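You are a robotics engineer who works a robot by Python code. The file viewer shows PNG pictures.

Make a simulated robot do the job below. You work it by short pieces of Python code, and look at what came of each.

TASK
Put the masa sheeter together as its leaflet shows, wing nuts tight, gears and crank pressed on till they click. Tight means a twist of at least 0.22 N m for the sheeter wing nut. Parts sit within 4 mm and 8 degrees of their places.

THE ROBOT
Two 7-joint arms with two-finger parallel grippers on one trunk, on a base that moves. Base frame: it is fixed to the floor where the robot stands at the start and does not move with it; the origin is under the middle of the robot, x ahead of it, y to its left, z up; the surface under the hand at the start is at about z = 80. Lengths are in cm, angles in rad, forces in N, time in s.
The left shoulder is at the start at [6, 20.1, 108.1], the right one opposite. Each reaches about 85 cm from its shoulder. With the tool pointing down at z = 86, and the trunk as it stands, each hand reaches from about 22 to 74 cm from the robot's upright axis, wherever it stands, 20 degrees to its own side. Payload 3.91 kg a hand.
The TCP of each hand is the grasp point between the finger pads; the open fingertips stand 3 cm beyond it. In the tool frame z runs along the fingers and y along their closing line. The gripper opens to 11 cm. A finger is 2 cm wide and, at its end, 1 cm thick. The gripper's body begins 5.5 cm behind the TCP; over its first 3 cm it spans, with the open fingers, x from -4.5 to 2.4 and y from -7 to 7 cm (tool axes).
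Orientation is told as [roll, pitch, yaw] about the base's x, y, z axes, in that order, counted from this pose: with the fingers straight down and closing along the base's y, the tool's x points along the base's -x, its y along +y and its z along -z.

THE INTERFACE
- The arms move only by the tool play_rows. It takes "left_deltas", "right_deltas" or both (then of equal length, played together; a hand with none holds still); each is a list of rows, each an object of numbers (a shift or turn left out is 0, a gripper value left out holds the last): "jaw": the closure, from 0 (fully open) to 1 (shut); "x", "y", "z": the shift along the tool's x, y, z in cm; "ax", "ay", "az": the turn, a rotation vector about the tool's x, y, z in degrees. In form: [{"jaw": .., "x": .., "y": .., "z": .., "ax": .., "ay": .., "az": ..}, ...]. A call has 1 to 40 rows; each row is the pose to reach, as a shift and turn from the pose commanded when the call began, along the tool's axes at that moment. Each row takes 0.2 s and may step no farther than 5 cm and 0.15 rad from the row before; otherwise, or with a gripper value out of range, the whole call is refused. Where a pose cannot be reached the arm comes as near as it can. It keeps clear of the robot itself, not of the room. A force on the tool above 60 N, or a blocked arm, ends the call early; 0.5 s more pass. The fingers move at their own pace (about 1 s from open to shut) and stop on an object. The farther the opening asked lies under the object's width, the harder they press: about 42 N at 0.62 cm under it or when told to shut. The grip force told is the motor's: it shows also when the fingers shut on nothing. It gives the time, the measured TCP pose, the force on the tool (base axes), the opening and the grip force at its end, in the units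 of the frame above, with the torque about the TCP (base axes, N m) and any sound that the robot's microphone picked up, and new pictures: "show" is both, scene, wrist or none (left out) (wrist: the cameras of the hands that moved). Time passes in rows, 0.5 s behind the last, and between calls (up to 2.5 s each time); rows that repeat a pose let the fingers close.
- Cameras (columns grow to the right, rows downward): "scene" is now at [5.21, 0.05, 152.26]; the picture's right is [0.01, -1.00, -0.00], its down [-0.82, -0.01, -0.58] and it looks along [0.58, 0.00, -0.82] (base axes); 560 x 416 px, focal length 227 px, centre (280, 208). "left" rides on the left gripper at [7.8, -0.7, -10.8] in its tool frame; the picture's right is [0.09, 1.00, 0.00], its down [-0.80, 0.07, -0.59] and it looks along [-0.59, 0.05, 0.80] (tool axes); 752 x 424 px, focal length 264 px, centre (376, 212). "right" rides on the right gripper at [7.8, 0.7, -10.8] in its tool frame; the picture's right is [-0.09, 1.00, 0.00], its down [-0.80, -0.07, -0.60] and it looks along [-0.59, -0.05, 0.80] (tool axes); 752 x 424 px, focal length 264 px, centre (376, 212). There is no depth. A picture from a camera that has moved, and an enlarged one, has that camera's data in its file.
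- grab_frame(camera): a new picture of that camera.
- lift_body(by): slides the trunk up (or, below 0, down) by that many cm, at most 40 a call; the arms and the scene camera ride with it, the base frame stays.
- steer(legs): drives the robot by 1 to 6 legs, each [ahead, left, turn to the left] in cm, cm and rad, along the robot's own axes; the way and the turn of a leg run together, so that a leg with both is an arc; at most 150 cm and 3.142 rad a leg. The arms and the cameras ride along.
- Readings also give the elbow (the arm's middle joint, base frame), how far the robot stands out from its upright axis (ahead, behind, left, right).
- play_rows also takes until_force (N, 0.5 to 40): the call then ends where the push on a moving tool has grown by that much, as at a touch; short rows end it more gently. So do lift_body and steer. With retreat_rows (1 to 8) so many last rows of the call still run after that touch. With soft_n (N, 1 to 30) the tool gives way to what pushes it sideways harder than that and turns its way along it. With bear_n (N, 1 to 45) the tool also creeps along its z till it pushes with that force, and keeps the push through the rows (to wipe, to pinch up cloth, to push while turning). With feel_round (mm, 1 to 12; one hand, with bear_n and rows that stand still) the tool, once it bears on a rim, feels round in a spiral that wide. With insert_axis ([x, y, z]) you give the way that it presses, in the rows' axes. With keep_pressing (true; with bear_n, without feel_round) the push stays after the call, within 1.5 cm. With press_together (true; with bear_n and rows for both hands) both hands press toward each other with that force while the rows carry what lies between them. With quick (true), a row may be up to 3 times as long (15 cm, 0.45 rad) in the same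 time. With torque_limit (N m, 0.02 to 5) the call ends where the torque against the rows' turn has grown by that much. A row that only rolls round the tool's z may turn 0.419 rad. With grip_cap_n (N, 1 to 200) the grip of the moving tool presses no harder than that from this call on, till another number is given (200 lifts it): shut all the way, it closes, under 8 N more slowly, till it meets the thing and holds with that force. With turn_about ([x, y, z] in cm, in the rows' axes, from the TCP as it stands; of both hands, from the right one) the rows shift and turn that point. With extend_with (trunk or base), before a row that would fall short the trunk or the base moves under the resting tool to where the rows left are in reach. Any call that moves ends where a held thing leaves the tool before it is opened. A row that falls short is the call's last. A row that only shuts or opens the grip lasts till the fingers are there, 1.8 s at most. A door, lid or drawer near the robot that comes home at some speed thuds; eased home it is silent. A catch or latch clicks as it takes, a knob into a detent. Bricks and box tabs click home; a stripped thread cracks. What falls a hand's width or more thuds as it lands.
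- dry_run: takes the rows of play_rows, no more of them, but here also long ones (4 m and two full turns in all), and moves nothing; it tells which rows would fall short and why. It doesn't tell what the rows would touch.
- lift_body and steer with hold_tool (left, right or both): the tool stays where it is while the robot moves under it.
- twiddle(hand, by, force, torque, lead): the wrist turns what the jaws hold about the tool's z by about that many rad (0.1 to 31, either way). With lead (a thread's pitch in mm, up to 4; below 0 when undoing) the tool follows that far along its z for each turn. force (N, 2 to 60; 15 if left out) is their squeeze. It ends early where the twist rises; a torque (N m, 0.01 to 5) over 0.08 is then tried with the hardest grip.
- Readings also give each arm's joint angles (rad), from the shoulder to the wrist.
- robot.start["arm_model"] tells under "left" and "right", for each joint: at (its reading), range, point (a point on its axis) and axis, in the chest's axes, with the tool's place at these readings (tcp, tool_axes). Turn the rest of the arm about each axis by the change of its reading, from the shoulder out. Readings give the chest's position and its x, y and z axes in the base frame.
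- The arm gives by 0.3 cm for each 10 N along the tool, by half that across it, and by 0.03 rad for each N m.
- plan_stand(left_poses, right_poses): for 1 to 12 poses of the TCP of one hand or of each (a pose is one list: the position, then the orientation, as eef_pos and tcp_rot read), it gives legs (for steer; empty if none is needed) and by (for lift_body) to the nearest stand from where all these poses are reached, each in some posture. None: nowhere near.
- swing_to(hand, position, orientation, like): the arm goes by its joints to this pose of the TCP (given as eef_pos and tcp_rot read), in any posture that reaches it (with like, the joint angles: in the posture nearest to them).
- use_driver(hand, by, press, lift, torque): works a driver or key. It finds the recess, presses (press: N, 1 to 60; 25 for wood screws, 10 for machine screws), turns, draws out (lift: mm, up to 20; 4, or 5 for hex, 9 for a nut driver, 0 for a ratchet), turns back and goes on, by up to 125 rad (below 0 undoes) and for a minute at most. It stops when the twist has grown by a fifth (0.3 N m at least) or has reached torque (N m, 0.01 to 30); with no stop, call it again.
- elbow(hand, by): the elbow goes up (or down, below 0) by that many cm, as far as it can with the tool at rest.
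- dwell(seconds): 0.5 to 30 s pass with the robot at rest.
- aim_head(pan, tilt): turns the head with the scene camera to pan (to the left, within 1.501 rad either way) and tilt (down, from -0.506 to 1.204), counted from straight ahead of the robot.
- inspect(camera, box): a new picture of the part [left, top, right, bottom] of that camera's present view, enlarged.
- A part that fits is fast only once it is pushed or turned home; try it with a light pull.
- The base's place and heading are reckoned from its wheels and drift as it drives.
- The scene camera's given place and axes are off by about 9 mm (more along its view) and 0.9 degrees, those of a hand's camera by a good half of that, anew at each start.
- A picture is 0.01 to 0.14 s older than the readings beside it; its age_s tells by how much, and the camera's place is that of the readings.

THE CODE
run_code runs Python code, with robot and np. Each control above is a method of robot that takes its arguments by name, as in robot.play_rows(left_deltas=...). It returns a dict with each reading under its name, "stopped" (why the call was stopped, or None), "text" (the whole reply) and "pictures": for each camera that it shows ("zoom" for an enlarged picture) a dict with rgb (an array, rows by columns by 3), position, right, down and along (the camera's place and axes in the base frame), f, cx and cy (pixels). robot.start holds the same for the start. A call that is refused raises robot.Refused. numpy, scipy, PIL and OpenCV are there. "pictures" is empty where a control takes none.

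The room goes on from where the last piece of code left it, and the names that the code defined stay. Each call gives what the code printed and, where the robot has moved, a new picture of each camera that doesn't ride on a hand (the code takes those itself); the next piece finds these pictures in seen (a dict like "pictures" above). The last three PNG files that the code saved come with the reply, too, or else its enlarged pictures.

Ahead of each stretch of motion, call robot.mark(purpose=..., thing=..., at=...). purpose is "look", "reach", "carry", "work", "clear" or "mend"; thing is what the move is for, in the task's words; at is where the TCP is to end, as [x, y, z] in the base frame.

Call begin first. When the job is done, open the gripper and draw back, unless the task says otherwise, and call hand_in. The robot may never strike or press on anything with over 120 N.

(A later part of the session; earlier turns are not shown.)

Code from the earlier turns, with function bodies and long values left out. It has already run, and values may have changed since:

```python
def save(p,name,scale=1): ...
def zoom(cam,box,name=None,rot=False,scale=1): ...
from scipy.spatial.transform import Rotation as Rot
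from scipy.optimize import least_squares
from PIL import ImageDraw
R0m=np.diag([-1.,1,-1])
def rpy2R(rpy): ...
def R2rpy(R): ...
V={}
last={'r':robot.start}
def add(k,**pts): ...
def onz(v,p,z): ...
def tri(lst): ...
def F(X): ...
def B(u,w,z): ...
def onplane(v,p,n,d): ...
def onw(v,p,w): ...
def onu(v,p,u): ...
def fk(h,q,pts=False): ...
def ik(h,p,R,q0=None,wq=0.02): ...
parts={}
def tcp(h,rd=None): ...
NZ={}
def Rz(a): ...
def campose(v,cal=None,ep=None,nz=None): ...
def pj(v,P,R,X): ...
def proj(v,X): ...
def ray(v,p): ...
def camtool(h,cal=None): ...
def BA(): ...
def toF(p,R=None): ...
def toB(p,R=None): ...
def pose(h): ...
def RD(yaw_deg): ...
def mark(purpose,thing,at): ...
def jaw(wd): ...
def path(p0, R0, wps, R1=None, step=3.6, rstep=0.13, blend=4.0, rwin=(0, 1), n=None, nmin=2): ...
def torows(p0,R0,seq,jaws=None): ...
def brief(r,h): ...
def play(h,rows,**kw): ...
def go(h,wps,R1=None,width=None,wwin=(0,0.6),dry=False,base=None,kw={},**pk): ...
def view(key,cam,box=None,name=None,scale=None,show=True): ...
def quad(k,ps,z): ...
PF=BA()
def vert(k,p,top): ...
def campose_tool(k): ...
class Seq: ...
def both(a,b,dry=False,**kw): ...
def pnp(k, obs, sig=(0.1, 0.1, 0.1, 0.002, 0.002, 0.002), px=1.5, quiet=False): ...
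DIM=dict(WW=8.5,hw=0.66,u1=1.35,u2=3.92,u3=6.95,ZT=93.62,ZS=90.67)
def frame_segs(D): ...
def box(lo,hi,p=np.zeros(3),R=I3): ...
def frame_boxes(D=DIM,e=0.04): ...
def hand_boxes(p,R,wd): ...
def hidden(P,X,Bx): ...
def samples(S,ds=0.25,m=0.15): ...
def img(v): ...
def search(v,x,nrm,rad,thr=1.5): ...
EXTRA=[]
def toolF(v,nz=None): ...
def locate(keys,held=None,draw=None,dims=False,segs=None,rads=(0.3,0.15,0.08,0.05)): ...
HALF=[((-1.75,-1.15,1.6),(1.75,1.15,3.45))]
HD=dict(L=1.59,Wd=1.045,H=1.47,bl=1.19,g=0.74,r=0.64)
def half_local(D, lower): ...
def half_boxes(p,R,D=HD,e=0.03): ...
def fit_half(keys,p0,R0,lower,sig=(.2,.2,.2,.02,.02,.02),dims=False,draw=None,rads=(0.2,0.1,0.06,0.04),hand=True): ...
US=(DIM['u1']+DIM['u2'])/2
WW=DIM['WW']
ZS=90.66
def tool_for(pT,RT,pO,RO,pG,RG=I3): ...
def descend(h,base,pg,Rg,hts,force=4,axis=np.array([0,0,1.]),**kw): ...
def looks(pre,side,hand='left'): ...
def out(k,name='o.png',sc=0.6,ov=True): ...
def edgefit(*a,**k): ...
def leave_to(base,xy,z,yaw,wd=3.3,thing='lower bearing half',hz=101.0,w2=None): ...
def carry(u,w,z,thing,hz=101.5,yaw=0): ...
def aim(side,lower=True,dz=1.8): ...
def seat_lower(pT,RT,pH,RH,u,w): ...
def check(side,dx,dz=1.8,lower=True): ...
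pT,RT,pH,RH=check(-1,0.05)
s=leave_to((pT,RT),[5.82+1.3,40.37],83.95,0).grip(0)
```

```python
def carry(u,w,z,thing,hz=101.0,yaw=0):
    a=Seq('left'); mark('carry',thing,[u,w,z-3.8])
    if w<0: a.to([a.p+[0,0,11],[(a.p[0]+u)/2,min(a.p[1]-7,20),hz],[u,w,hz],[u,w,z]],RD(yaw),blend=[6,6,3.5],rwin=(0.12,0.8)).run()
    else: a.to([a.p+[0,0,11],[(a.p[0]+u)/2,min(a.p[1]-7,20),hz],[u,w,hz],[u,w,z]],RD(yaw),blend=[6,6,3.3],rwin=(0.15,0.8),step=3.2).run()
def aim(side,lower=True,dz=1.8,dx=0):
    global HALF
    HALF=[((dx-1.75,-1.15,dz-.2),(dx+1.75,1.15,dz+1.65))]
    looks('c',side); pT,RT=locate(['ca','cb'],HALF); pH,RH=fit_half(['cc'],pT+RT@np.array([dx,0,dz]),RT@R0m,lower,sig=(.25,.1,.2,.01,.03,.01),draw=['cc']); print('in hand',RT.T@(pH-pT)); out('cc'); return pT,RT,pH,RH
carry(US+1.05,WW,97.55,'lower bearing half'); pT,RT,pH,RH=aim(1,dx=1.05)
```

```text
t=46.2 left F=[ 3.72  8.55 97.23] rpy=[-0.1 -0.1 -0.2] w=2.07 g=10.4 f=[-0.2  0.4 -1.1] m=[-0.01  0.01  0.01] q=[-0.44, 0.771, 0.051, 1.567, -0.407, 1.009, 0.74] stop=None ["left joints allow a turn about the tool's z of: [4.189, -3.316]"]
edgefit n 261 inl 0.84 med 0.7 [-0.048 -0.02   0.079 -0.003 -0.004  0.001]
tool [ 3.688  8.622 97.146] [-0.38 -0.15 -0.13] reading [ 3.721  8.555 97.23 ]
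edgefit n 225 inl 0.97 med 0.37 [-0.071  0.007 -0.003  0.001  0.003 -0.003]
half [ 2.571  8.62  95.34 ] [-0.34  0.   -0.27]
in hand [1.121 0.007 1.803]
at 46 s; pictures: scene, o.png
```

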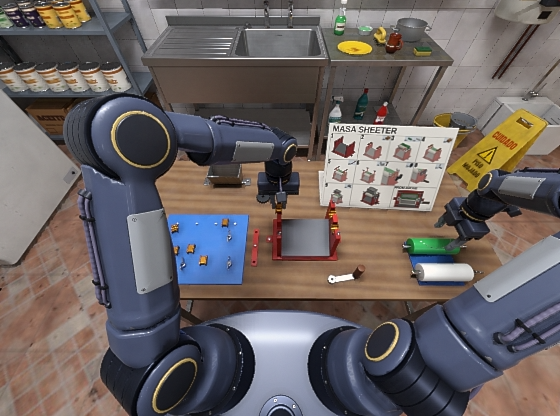

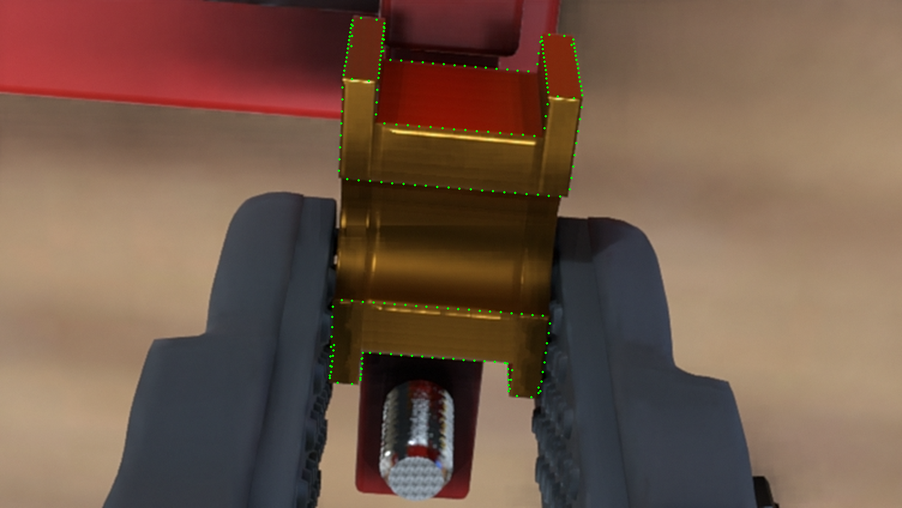

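```python
def seat_lower(pT,RT,pH,RH,u,w):
    pg,Rg=tool_for(pT,RT,pH,RH,[u,w,ZS+HD['H']]); h0=pH[2]-ZS-HD['H']
    mark('carry','lower bearing half',pg)
    r=descend('left',(pT,RT),pg,Rg,([h0-0.12,3.3] if h0>3.45 else [h0,h0-.03])+[3.1,2.9,2.65,2.25,1.75,1.25,0.8,0.45,0.2,0.05,-0.08],force=7)
    print('goal',pg); return r
r=seat_lower(pT,RT,pH,RH,2.64,8.5); pT,RT,pH,RH=check(1,1.12)
```

```text
t=49.3 left F=[ 3.82  8.45 94.02] rpy=[ 0.4  0.1 -0.1] w=2.07 g=10.5 f=[-0.1  4.5  0. ] m=[0.09 0.03 0.01] q=[-0.438, 0.833, 0.03, 1.578, -0.428, 0.942, 0.761] stop=None ["left joints allow a turn about the tool's z of: [4.189, -3.316]"]
goal [ 3.756  8.497 93.945]
edgefit n 330 inl 0.95 med 0.82 [-0.088 -0.044  0.    -0.003 -0.005 -0.   ]
tool [ 3.779  8.449 94.096] [ 0.3  -0.23 -0.08] reading [ 3.817  8.455 94.02 ]
edgefit n 181 inl 0.97 med 0.57 [ 0.001  0.009 -0.001 -0.002  0.002 -0.006]
half [ 2.668  8.469 92.29 ] [ 0.2  -0.1  -0.43]
at 49 s; pictures: scene, o.png
```

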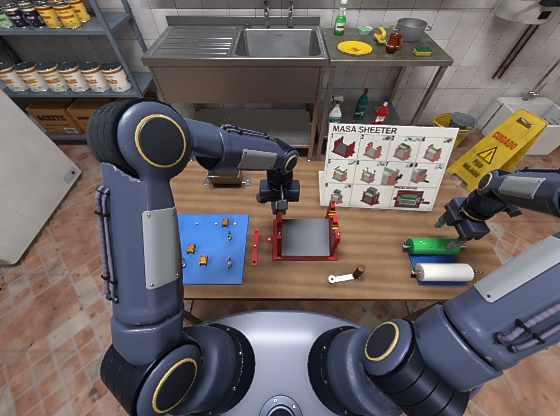

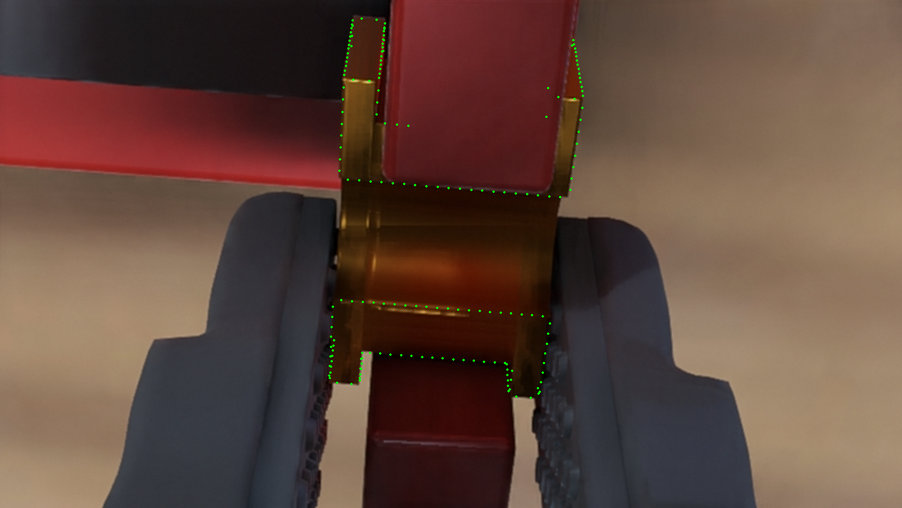

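```python
def held_ok(h,lo,hi):
    w=last['r'][h+'_gripper_width']; assert lo<w<hi,('opening',w)
s=leave_to((pT,RT),[3.35,45.8],83.98,17).grip(0); s.run(); held_ok('left',1.9,2.25)
carry(-US,WW,97.7,'lower bearing half'); pT,RT,pH,RH=aim(1,dx=0)
```

```text
t=56.7 left F=[ 3.26 45.74 83.86] rpy=[ 0.1  0.2 17. ] w=2.08 g=4.3 f=[0.2 0.4 0.6] m=[0.01 0.02 0.03] q=[0.307, 0.733, -0.169, 1.646, -0.346, 0.651, 0.147] stop=None ["left joints allow a turn about the tool's z of: [3.665, -3.84]"]
t=61.3 left F=[-2.55  8.43 97.86] rpy=[-0.2  0.1  0.2] w=2.08 g=4.6 f=[ 0.1  0.4 -0.9] m=[-0.04  0.   -0.04] q=[-0.501, 0.656, 0.068, 1.782, -0.417, 0.937, 0.857] stop=None ["left joints allow a turn about the tool's z of: [4.363, -3.316]"]
edgefit n 457 inl 0.88 med 0.81 [-0.072  0.137  0.188 -0.004 -0.    -0.001]
tool [-2.524  8.424 97.797] [-0.45 -0.02 -0.  ] reading [-2.551  8.435 97.86 ]
edgefit n 225 inl 0.99 med 0.26 [ 0.184  0.001 -0.088 -0.003  0.003 -0.002]
half [-2.34   8.411 95.909] [-0.62  0.15 -0.13]
in hand [-0.184  0.002  1.888]
at 61 s; pictures: scene, o.png
```

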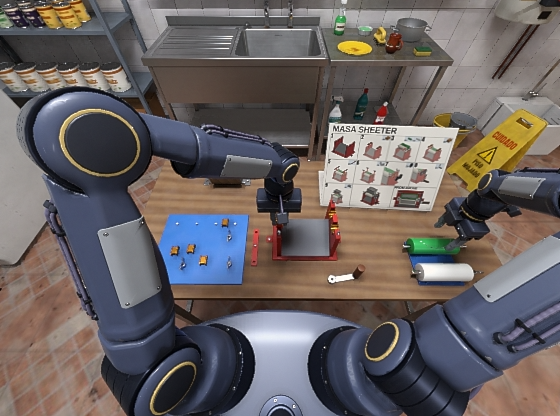

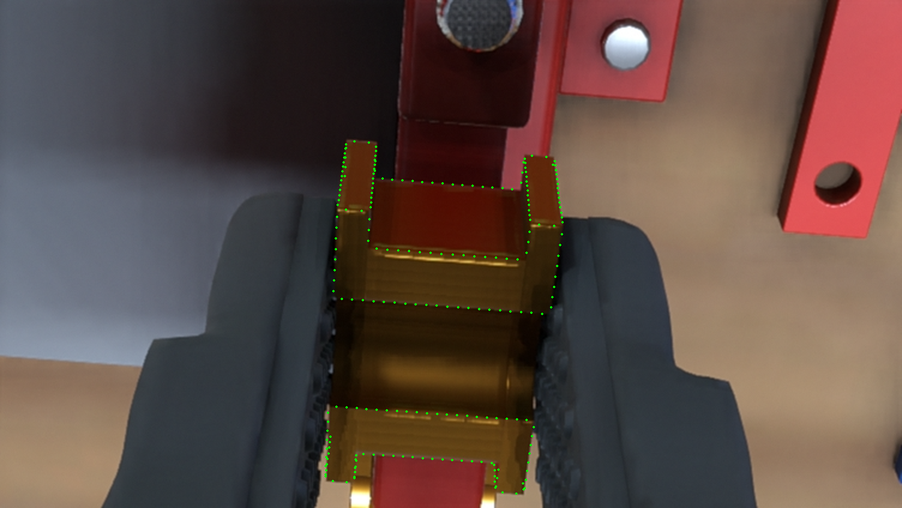

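```python
r=seat_lower(pT,RT,pH,RH,-2.62,8.53); pT,RT,pH,RH=check(1,-0.18,1.89)
view('ro1','right',scale=2)
```

```text
t=64.7 left F=[-2.95  8.57 94.04] rpy=[ 0.6 -0.3  0.1] w=2.08 g=4.4 f=[0.2 0.3 1.6] m=[-0.04  0.03  0.  ] q=[-0.508, 0.726, 0.033, 1.826, -0.459, 0.831, 0.899] stop=None ["left joints allow a turn about the tool's z of: [4.363, -3.316]"]
goal [-2.809  8.522 94.026]
edgefit n 412 inl 0.91 med 0.74 [ 0.005  0.082  0.067 -0.002 -0.005 -0.002]
tool [-2.832  8.534 93.963] [ 0.55 -0.65 -0.09] reading [-2.949  8.569 94.04 ]
edgefit n 212 inl 0.98 med 0.52 [-0.001  0.002  0.003 -0.011 -0.003  0.001]
half [-2.631  8.553 92.078] [-0.06 -0.83 -0.02]
at 65 s; pictures: scene, o.png, ro1.png
```

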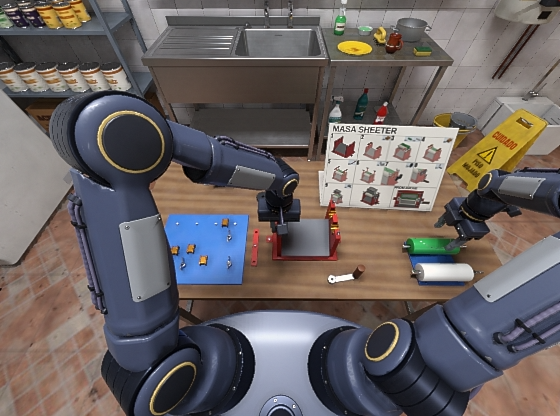

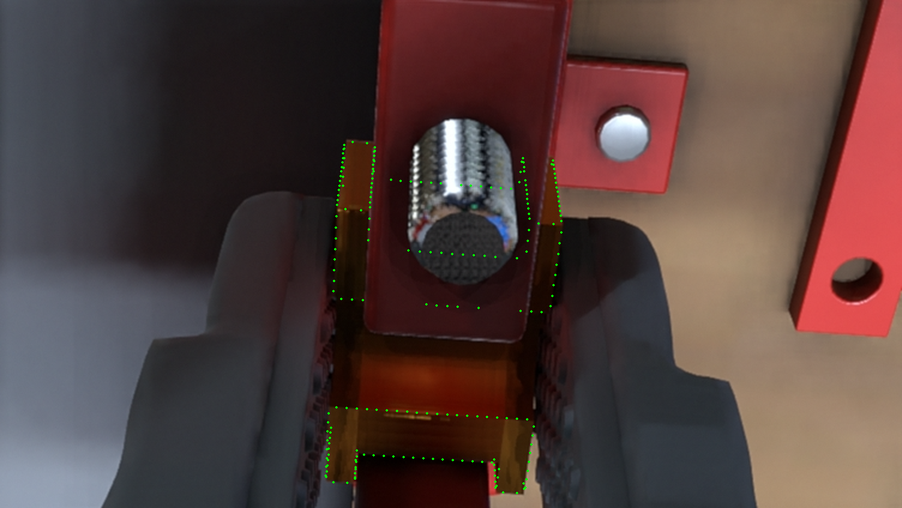

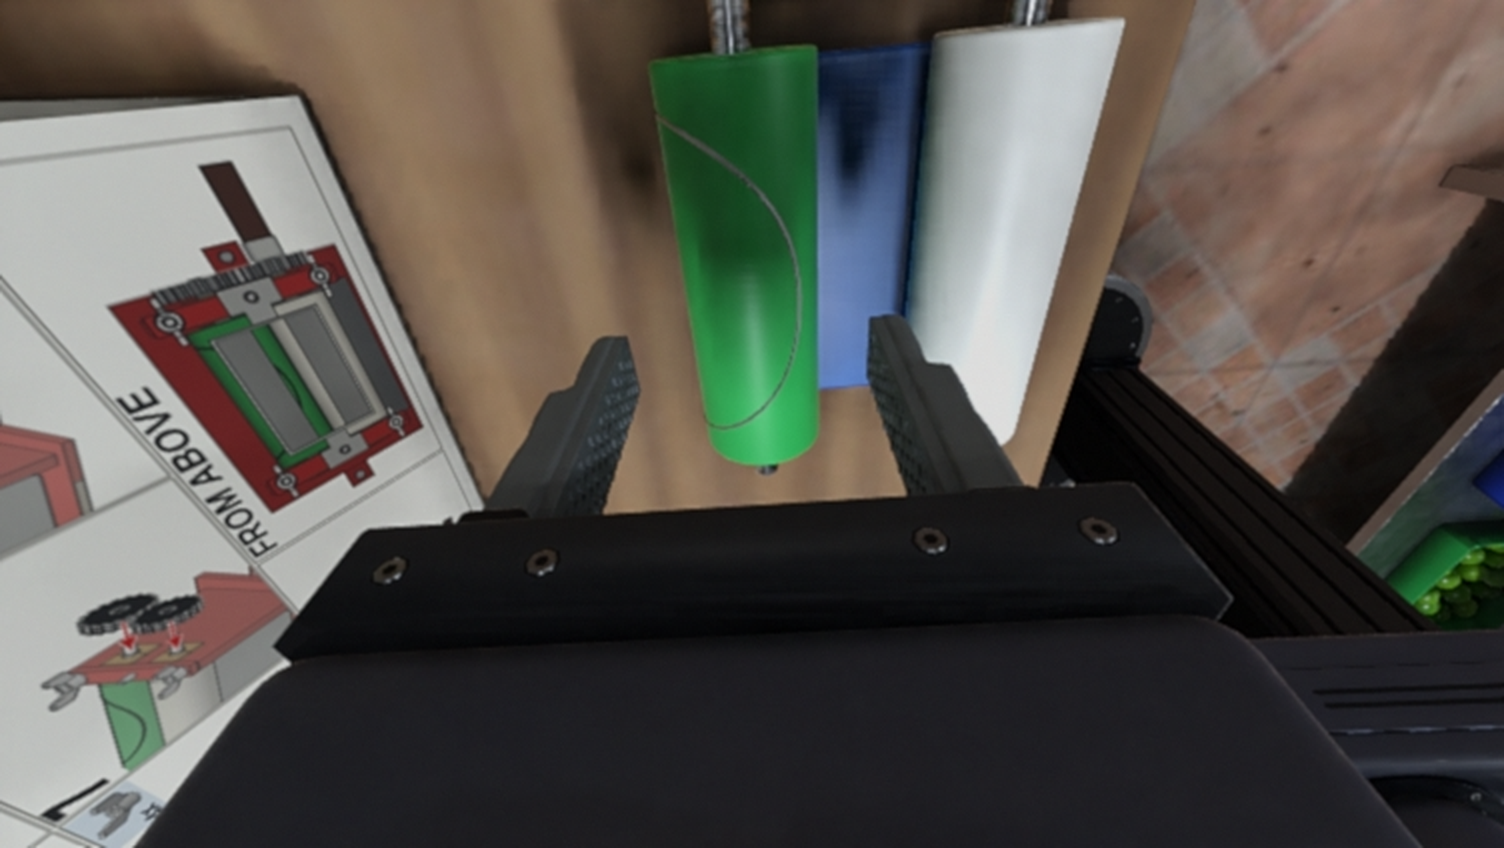

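```python
def edgefit2(keys,segfn,x0,sig,camfn=None,boxfn=None,rads=(0.3,0.15,0.08,0.05),ds=0.25,m=0.05,thr=1.5,quiet=False):
    # segfn(v,x): the segments seen from view v (same count for every x)
    x=np.array(x0,float); x0=x.copy(); sig=np.array(sig,float); camfn=camfn or (lambda v,x:campose(v))
    SM={k:samples(segfn(V[k],x),ds,m) for k in keys}
    def pts(k,x): S=segfn(V[k],x); si,ts=SM[k]; return S[si,0]*(1-ts)+S[si,1]*ts
    for rad in rads:
        M=[]
        for k in keys:
            v=V[k]; S=segfn(v,x); si=SM[k][0]; X=pts(k,x); dirs=S[si,1]-S[si,0]; dirs/=np.linalg.norm(dirs,axis=1)[:,None]
            P,R=camfn(v,x); q=pj(v,P,R,X); dep=(X-P)@R[:,2]; t=pj(v,P,R,X+.01*dirs)-q; tl=np.linalg.norm(t,axis=1); t/=tl[:,None]+1e-12
            ok=(dep>1)&(q[:,0]>6)&(q[:,1]>6)&(q[:,0]<v['im'].width-6)&(q[:,1]<v['im'].height-6)&(tl>.002*v['f']/np.abs(dep))
            if boxfn:
                b=boxfn(v,x); ok&=~(b(P,X) if callable(b) else hidden(P,X,b))
            id_=np.where(ok)[0]
            if not len(id_): continue
            nrm=np.c_[t[id_,1],-t[id_,0]]; off,good=search(v,q[id_],nrm,max(2.5,rad*v['f']/np.median(dep[id_])),thr)
            id_,nrm,off=id_[good],nrm[good],off[good]; M.append((v,id_,nrm,q[id_]+off[:,None]*nrm,np.maximum(0.6,0.015*v['f']/dep[id_]),k))
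        def res(y): return np.concatenate([((pj(v,*camfn(v,y),pts(k,y)[i])-e)*n).sum(1)/s for v,i,n,e,s,k in M]+[3*(y-x0)/sig])
        s=least_squares(res,x,loss='soft_l1',x_scale=sig); x=s.x
    r=s.fun[:-len(x)]
    if not quiet: print('edgefit n',len(r),'inl',round(float((np.abs(r)<2).mean()),2),'med',round(float(np.median(np.abs(r))),2),x)
    for v,i,n,e,s_,k in M:
        im=v.get('ov') or v['im'].copy(); d=ImageDraw.Draw(im)
        for a in pj(v,*camfn(v,x),pts(k,x)[i]): d.ellipse([a[0]-1.5,a[1]-1.5,a[0]+1.5,a[1]+1.5],fill=(255,0,255))
        v['ov']=im
    return x
def basis(a):
    a=a/np.linalg.norm(a); e1=np.cross(a,[0,0,1.] if abs(a[2])<.9 else [1.,0,0]); e1/=np.linalg.norm(e1); return a,e1,np.cross(a,e1)
def circ(c,a,r,n=40):
    a,e1,e2=basis(a); t=np.linspace(0,2*np.pi,n+1); p=c+r*(np.outer(np.cos(t),e1)+np.outer(np.sin(t),e2)); return np.stack([p[:-1],p[1:]],1)
def sil(P,c,a,r,t0,t1):
    a=a/np.linalg.norm(a); d=P-c; d=d-(d@a)*a; D=np.linalg.norm(d); e1=d/D; e2=np.cross(a,e1); cs=r/D; sn=np.sqrt(1-cs*cs)
    return np.array([[c+r*(cs*e1+s*sn*e2)+a*t0,c+r*(cs*e1+s*sn*e2)+a*t1] for s in(-1,1)])
def cylhid(P,X,c,a,r,t0,t1):
    a=a/np.linalg.norm(a); o=P-c; d=X-P; oa=o@a; da=d@a; op=o-oa*a; dp=d-np.outer(da,a)
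    A=(dp**2).sum(1)+1e-12; Bq=dp@op; C=op@op-r*r; disc=Bq*Bq-A*C; sq=np.sqrt(np.maximum(disc,0)); s0,s1=(-Bq-sq)/A,(-Bq+sq)/A
    da=np.where(np.abs(da)<1e-9,1e-9,da); q0,q1=(t0-oa)/da,(t1-oa)/da
    tn=np.maximum(s0,np.minimum(q0,q1)); tf=np.minimum(s1,np.maximum(q0,q1)); return (disc>0)&(tn<tf)&(tf>0)&(tn<.999)
def handb(v): return hand_boxes(*toolF(v),v['rd'][v['cam']+'_gripper_width']) if v['cam']!='scene' else []
def rax(x): return np.array([-np.sin(x[3]),np.cos(x[3]),x[4]])
def rol_segs(v,x):
    P=campose(v)[0]; c=x[:3]; a=rax(x); r,hl=x[5],x[6]
    return np.concatenate([sil(P,c,a,r,-hl+.2,hl-.2),circ(c+a*(hl-.03),a,r-.03),circ(c-a*(hl-.03),a,r-.03)])
def rol_hid(v,x): return lambda P,X: hidden(P,X,handb(v))|cylhid(P,X,x[:3],rax(x),x[5]-.08,-x[6]+.08,x[6]-.08)|(X[:,2]<x[2]-1.6)
view('ro2','right',[300,0,590,250],scale=2,show=False); view('ro3','scene',[395,228,488,297],show=False)
xg=edgefit2(['ro2'],rol_segs,[-4.08,-42,83.0,0,0,2.6,7.2],[.3,.3,.05,.02,.003,.2,.3],boxfn=rol_hid,rads=(.5,.3,.15,.06))
xw=edgefit2(['ro2','r_ro'],rol_segs,[-12.85,-42,83.0,0,0,2.6,7.2],[.3,.3,.3,.02,.003,.2,.3],boxfn=rol_hid,rads=(.5,.3,.15,.06))
xg2=edgefit2(['s_ro'],rol_segs,[-4.08,-42,83.0,0,0,2.6,7.2],[.3,.3,.05,.02,.003,.2,.3],boxfn=rol_hid,rads=(.5,.3,.15,.06))
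xw2=edgefit2(['s_ro'],rol_segs,[-12.85,-42,83.0,0,0,2.6,7.2],[.3,.3,.05,.02,.003,.2,.3],boxfn=rol_hid,rads=(.5,.3,.15,.06))
out('ro2','o.png',.8); out('s_ro','o2.png',.8); print(toolF(V['ro2']),pose('right'))
```

```text
edgefit n 192 inl 0.88 med 0.75 [ -4.169 -42.008  83.     -0.      0.016   2.545   7.243]
edgefit n 300 inl 0.91 med 0.7 [-12.864 -41.832  83.141   0.001   0.      2.59    7.344]
edgefit n 210 inl 0.92 med 0.71 [ -4.12  -41.966  82.999  -0.007  -0.013   2.604   7.215]
edgefit n 209 inl 0.92 med 0.36 [-12.897 -41.979  82.999  -0.008  -0.015   2.611   7.229]
(array([ -4.103, -42.043,  92.045]), array([[ 0.005, -1.   , -0.001],
       [-1.   , -0.005,  0.003],
       [-0.003,  0.001, -1.   ]])) (array([ -3.946, -41.943,  92.14 ]), array([[ 0.003, -1.   , -0.002],
       [-1.   , -0.003,  0.006],
       [-0.006,  0.002, -1.   ]]))
at 65 s; pictures: o.png, o2.png
```

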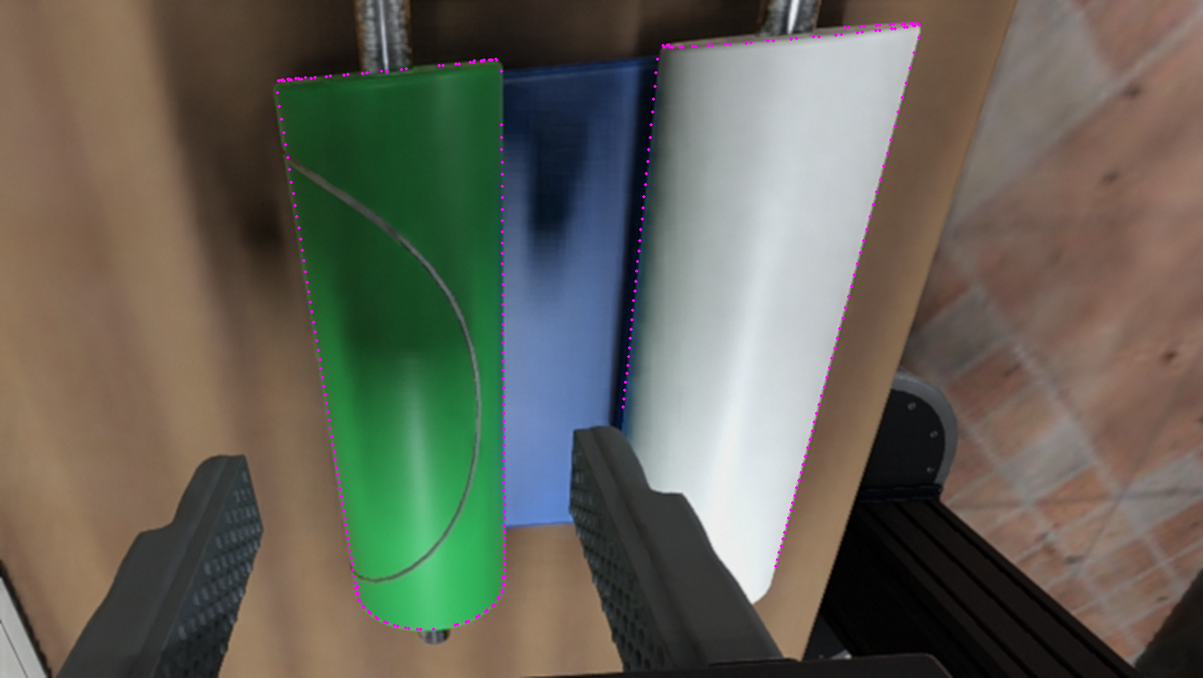

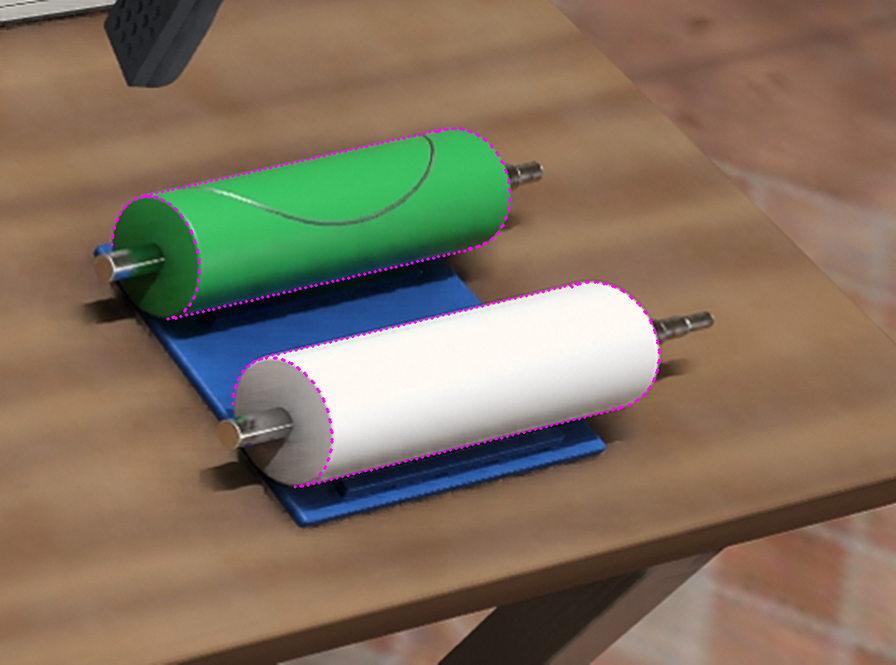

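```python
c,y=parts['U1']; OFF=1.55
def gpos(c,y,side): return np.asarray(c)[:2]+side*OFF*np.array([-np.sin(np.radians(y)),np.cos(np.radians(y))])
g=gpos(c,y,-1)
a=Seq('left',(pT,RT)).grip(3.3)
a.to([[a.p[0],a.p[1],101],[-5.5,20,101],[g[0],g[1],95],[g[0],g[1],87.3]],RD(90+y),blend=[2.8,6,4.5],rwin=(0.2,0.95),width=4.4,w0=0.4)
b=Seq('right',toolF(V['ro2'])).wait(1).to([[-4.15,-41.95,88],[-4.15,-41.95,84.45]],RD(90),n=9)
mark('reach','green roller',[-4.15,-41.95,84.45])
both(a,b)
s=Seq('right',(b.p,b.R)).grip(0); s.run(grip_cap_n=25)
view('ro4','right',scale=1.5)
```

```text
t=70.4 left F=[-9.04 31.55 87.21] rpy=[ 0.6 -0.5 92.4] w=4.39 g=0.2 f=[ 1.1 -0.  -0.3] m=[0.   0.04 0.  ] q=[-0.237, 0.538, -0.429, 2.234, -0.367, 0.393, 1.831] stop=None ["left joints allow a turn about the tool's z of: [5.585, -2.618]", "right joints allow a turn about the tool's z of: [6.109, -1.396]"]
t=70.4 right F=[ -4.07 -41.9   84.55] rpy=[ 0.1 -0.3 90.2] w=6.83 g=0.1 f=[-0.9  0.2  0.2] m=[0.03 0.01 0.02] q=[0.681, 0.639, -0.03, 1.621, -0.389, 0.691, -2.009] stop=None ["left joints allow a turn about the tool's z of: [5.585, -2.618]", "right joints allow a turn about the tool's z of: [6.109, -1.396]"]
t=71.7 right F=[ -4.04 -41.88  84.59] rpy=[-0.1  0.1 89.8] w=5.19 g=24.3 f=[ 0.2 -0.3 -0.3] m=[ 0.23 -0.01 -0.01] q=[0.675, 0.637, -0.037, 1.628, -0.393, 0.682, -1.995] stop=None ["right joints allow a turn about the tool's z of: [6.109, -1.396]"]
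at 72 s; pictures: scene, ro4.png
```

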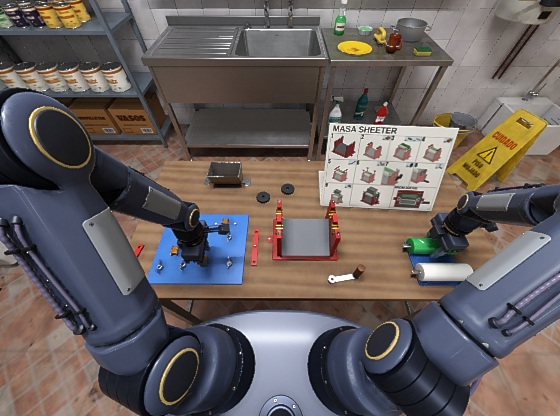

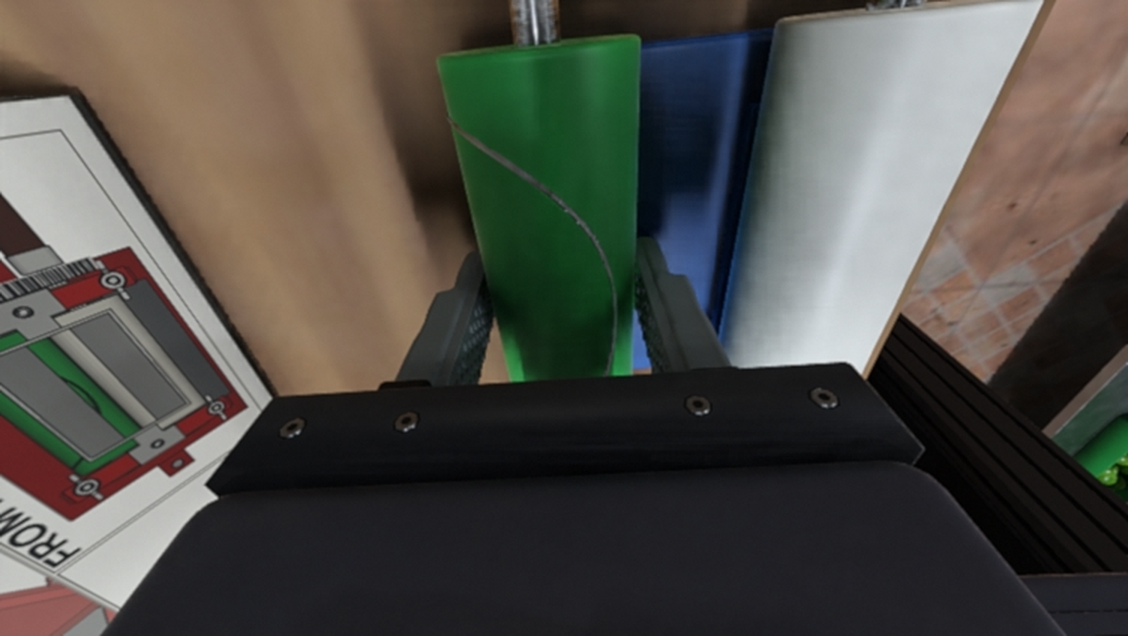

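```python
b=Seq('right'); mark('carry','green roller',[US,0,93.7])
b.to([b.p+[0,0,12],[-1,-27,102],[US,0,102],[US,0,97.6]],RD(90),blend=[7,7,4],step=3.2).run()
view('e','right',scale=1.5,show=False); view('ea','right',[200,0,560,203],scale=2,show=False); view('es','scene',[260,185,360,259],show=False)
out('ea','o.png',1); out('es','o2.png',1)
```

```text
t=77.5 right F=[ 2.66 -0.07 97.57] rpy=[-0.1 -0.3 90. ] w=5.15 g=24.0 f=[ 0.3 -0.6 -4.6] m=[ 0.    0.01 -0.01] q=[-0.22, 0.653, 0.197, 1.698, -0.527, 1.004, -0.862] stop=None ["right joints allow a turn about the tool's z of: [5.061, -2.443]"]
at 78 s; pictures: scene, o.png, o2.png
```

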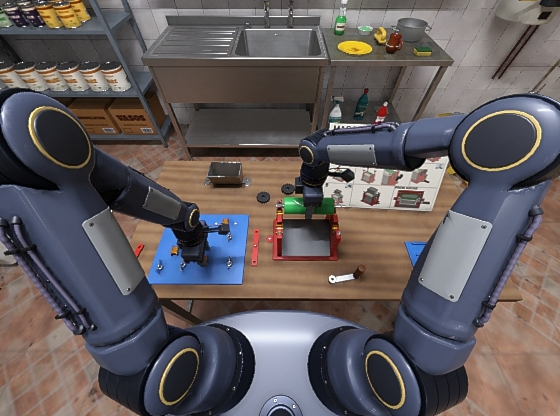

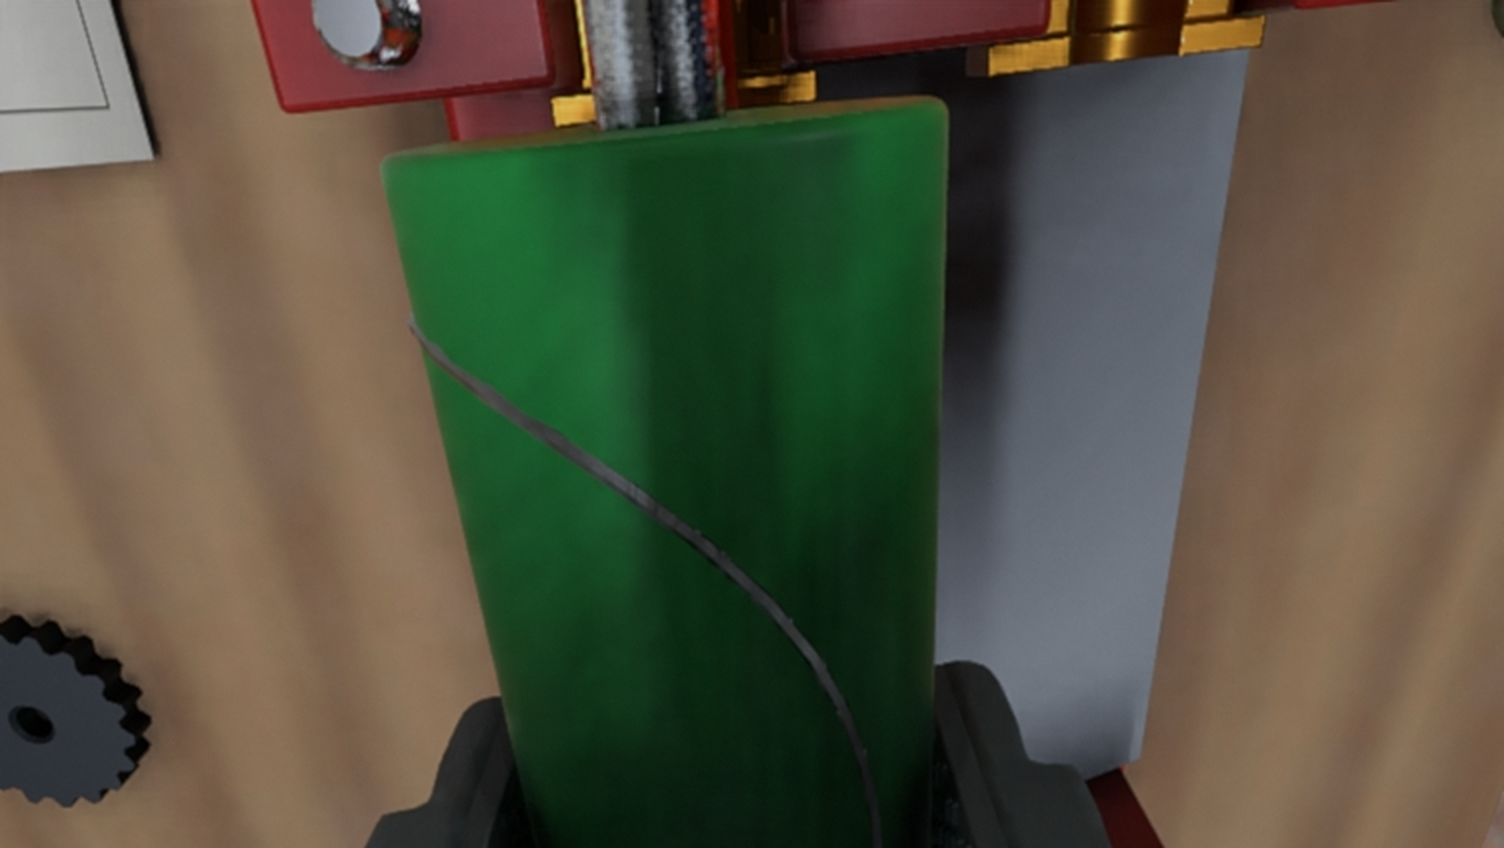

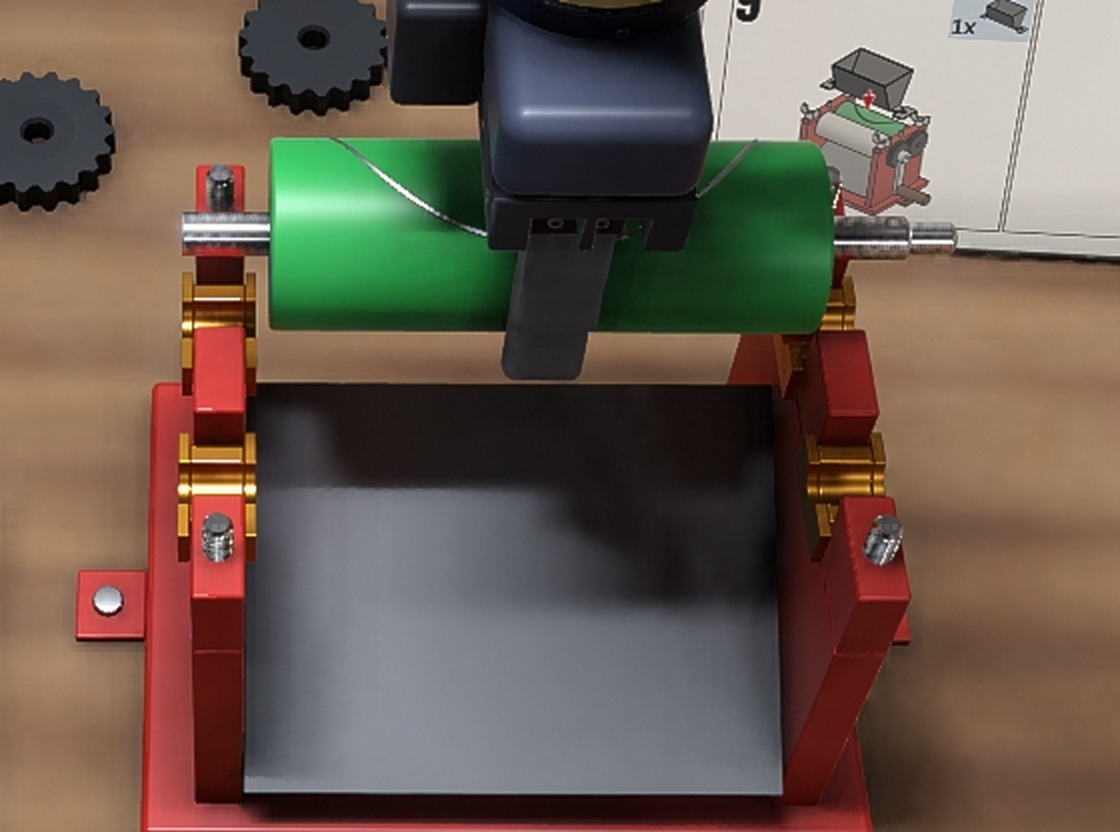

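```python
DIM['hw']=0.68; DIM['ZS']=90.65
ZA=92.13
def locate2(keys,hid=None,sig=None,rads=(0.3,0.15,0.08,0.05),segs=None):
    v0=V[keys[0]]; key=(v0['cam'],v0['t']); S=frame_segs(DIM) if segs is None else segs
    def bx(v,x):
        b=frame_boxes()+EXTRA
        if v['cam']!='scene': b=b+hand_boxes(*toolF(v,{key:x}),v['rd'][v['cam']+'_gripper_width'])
        return lambda P,X: hidden(P,X,b)|(hid(P,X) if hid else False)
    x=edgefit2(keys,lambda v,x:S,np.zeros(6),sig or [.12]*3+[.003]*3,lambda v,x:campose(v,nz={key:x}),bx,rads=rads,m=.15); NZ[key]=x
    if v0['cam']!='scene':
        p,R=toolF(v0); print('tool',p,np.degrees(R2rpy(R)).round(2),'reading',toF(*tcp(v0['cam'],v0['rd']))[0]); return p,R
EXTRA=[box((u-1.62,w-1.08,90.65),(u+1.62,w+1.08,92.15)) for u in(-US,US) for w in(-WW,WW)]
hid=lambda P,X: cylhid(P,X,np.array([US,0,96.0]),np.array([0,1.,0]),2.8,-7.4,7.4)|cylhid(P,X,np.array([US,0,96.0]),np.array([0,1.,0]),.75,-12,10)
pT,RT=locate2(['ea'],hid)
pr,Rr=pose('right'); hb=hand_boxes(pr,Rr,5.2)
locate2(['es'],lambda P,X:hid(P,X)|hidden(P,X,hb))
def rol_hid(v,x): return lambda P,X: hidden(P,X,hand_boxes(pT,RT,5.3)+[box((-5,-7,-25),(3,7,-5),pT,RT)])|cylhid(P,X,x[:3],rax(x),x[5]-.08,-x[6]+.08,x[6]-.08)
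xg=edgefit2(['ea','es'],rol_segs,[US,-0.1,96,0,0,2.6,7.25],[.3,.3,.3,.02,.02,.05,.2],boxfn=rol_hid,rads=(.3,.15,.08,.05))
out('ea','o.png',.7); out('es','o2.png',.8)
for p in [(183,232),(908,236),(957,239)]: print(onplane('es',p,np.array([1.,0,0]),xg[0]))
```

```text
edgefit n 71 inl 0.97 med 0.32 [ 0.069 -0.122  0.237  0.004 -0.001 -0.001]
tool [ 2.645 -0.15  97.798] [-0.07 -0.44 90.01] reading [ 2.661 -0.074 97.57 ]
edgefit n 356 inl 0.81 med 0.93 [-0.003  0.106  0.037 -0.001  0.     0.   ]
edgefit n 292 inl 0.88 med 0.55 [ 2.636 -0.12  96.216 -0.     0.007  2.584  7.297]
[ 2.636  9.488 96.332]
[ 2.636 -9.98  96.29 ]
[  2.636 -11.325  96.163]
at 78 s; pictures: o.png, o2.png
```

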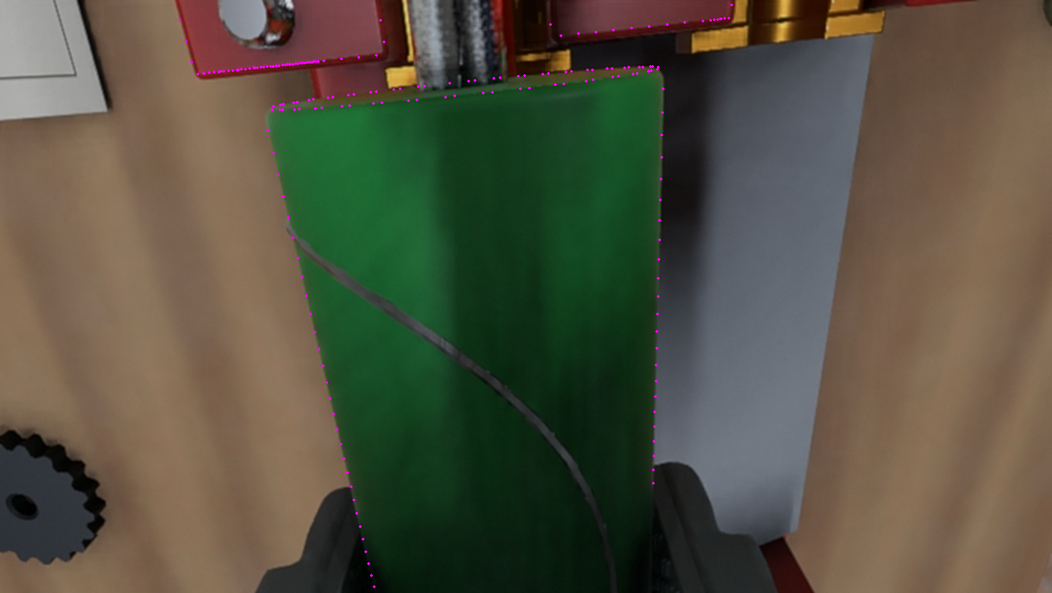

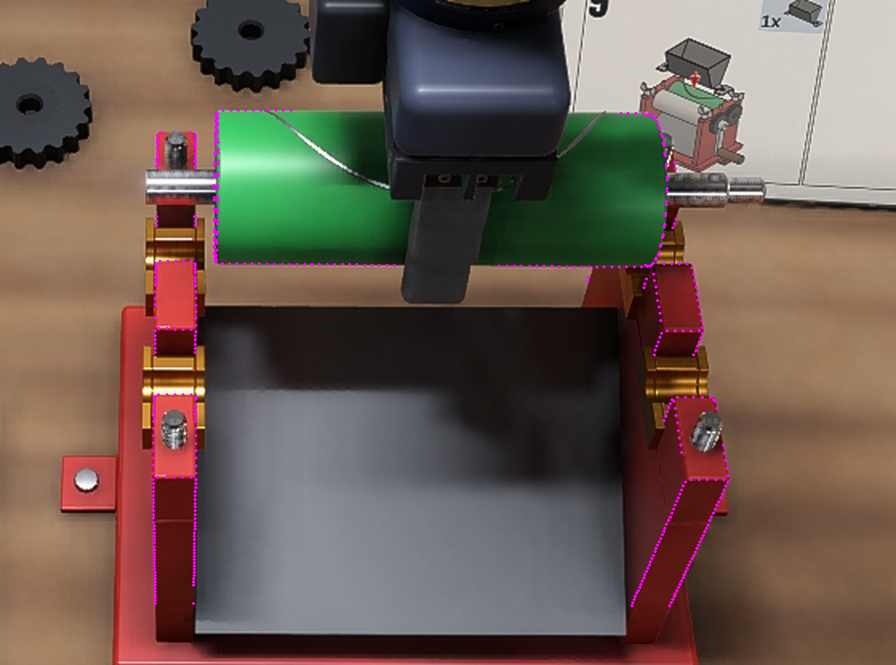

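```python
def rolR(x):
    a=rax(x); a/=np.linalg.norm(a); ax=np.cross([0,1,0],a); return Rot.from_rotvec(ax).as_matrix()
pg,Rg=tool_for(pT,RT,xg[:3],rolR(xg),[US,0.02,ZA])
mark('carry','green roller',pg)
r=descend('right',(pT,RT),pg,Rg,[3.8,3.35,2.95,2.6,2.25,1.8,1.35,0.95,0.65,0.4,0.2,0.05,-0.1,-0.2],force=4.5); print(pg)
view('ea','right',[200,0,560,203],scale=2,show=False); view('es','scene',[260,185,360,259],show=False); out('ea','o.png',.7); out('es','o2.png',.8)
```

```text
t=80.9 right F=[ 2.45  0.07 93.55] rpy=[ 0.   0.2 90.1] w=5.15 g=24.0 f=[ 0.3 -0.6 -3.3] m=[ 0.1  -0.02 -0.02] q=[-0.22, 0.728, 0.166, 1.728, -0.571, 0.906, -0.826] stop=stopped in row 14 (right hand): the force on the tool changed by as much as was asked; the commanded pose now lies on the row's line, as far along as the tool got ["right joints allow a turn about the tool's z of: [5.061, -2.443]", "stopped in row 14 (right hand): the force on the tool changed by as much as was asked; the commanded pose now lies on the row's line, as far along as the tool got"]
[ 2.65   0.    93.712]
at 81 s; pictures: scene, o.png, o2.png
```

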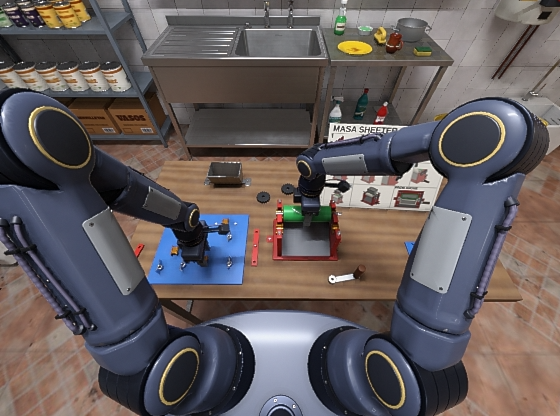

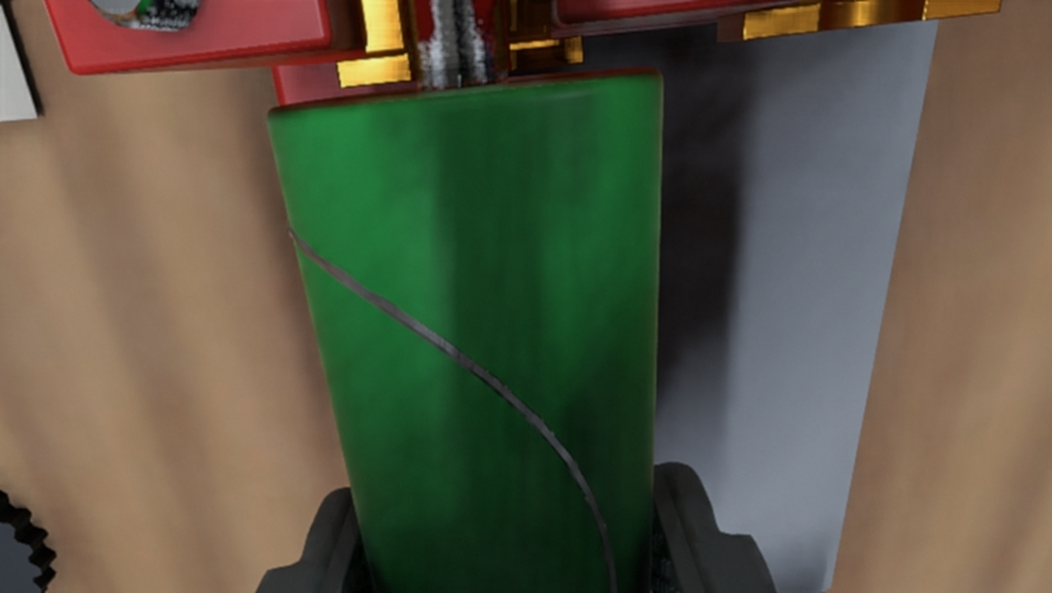

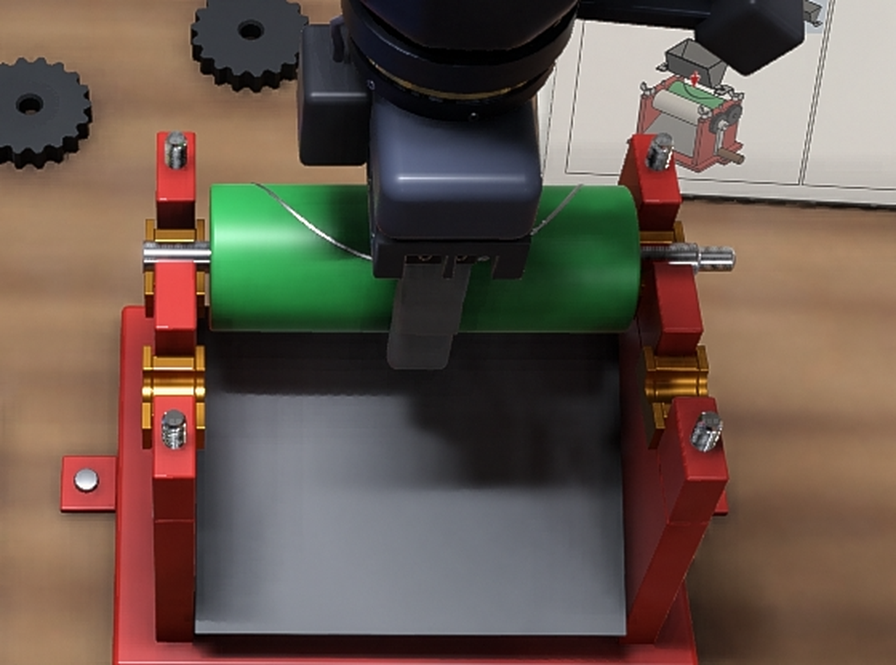

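```python
RT45=Rot.from_rotvec([0,-np.radians(45),0]).as_matrix()@RD(90)
axT=lambda c,R,d: np.asarray(c,float)-R@np.array([0,0,d])
t=Seq('right').to([axT([-US,0,99],RT45,2.35),axT([-US,0,92.1],RT45,2.35)],RT45,rwin=(0,.6)); t.dry()
b=Seq('right').grip(6.8)
b.to([[b.p[0],0,102],[-6,-24,101],[-12.85,-41.95,94],[-12.85,-41.95,85.35]],RD(90),blend=[4,7,5],step=3.4)
mark('reach','white roller',b.p); b.run()
view('ro2','right',[260,0,560,230],scale=2,show=False)
def rol_hid(v,x): return lambda P,X: hidden(P,X,handb(v))|cylhid(P,X,x[:3],rax(x),x[5]-.08,-x[6]+.08,x[6]-.08)|(X[:,2]<x[2]-1.6)
xw=edgefit2(['ro2'],rol_segs,[-12.85,-41.95,83.0,0,0,2.6,7.3],[.3,.3,.3,.02,.003,.005,.01],boxfn=rol_hid,rads=(.4,.2,.1,.05)); p,R=toolF(V['ro2']); print(R.T@(xw[:3]-p)); out('ro2')
```

```text
14 every row is in reach
t=86.8 right F=[-12.83 -42.09  85.43] rpy=[ 0.   0.1 90.1] w=6.77 g=0.1 f=[-0.8  0.2 -1. ] m=[-0.    0.02 -0.01] q=[0.745, 0.483, -0.129, 1.866, -0.326, 0.553, -2.176] stop=None ["right joints allow a turn about the tool's z of: [6.283, -1.396]"]
edgefit n 111 inl 0.89 med 0.71 [-12.911 -41.849  83.126   0.008   0.031   2.6     7.3  ]
[-0.236  0.165  2.306]
at 87 s; pictures: scene, o.png
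```

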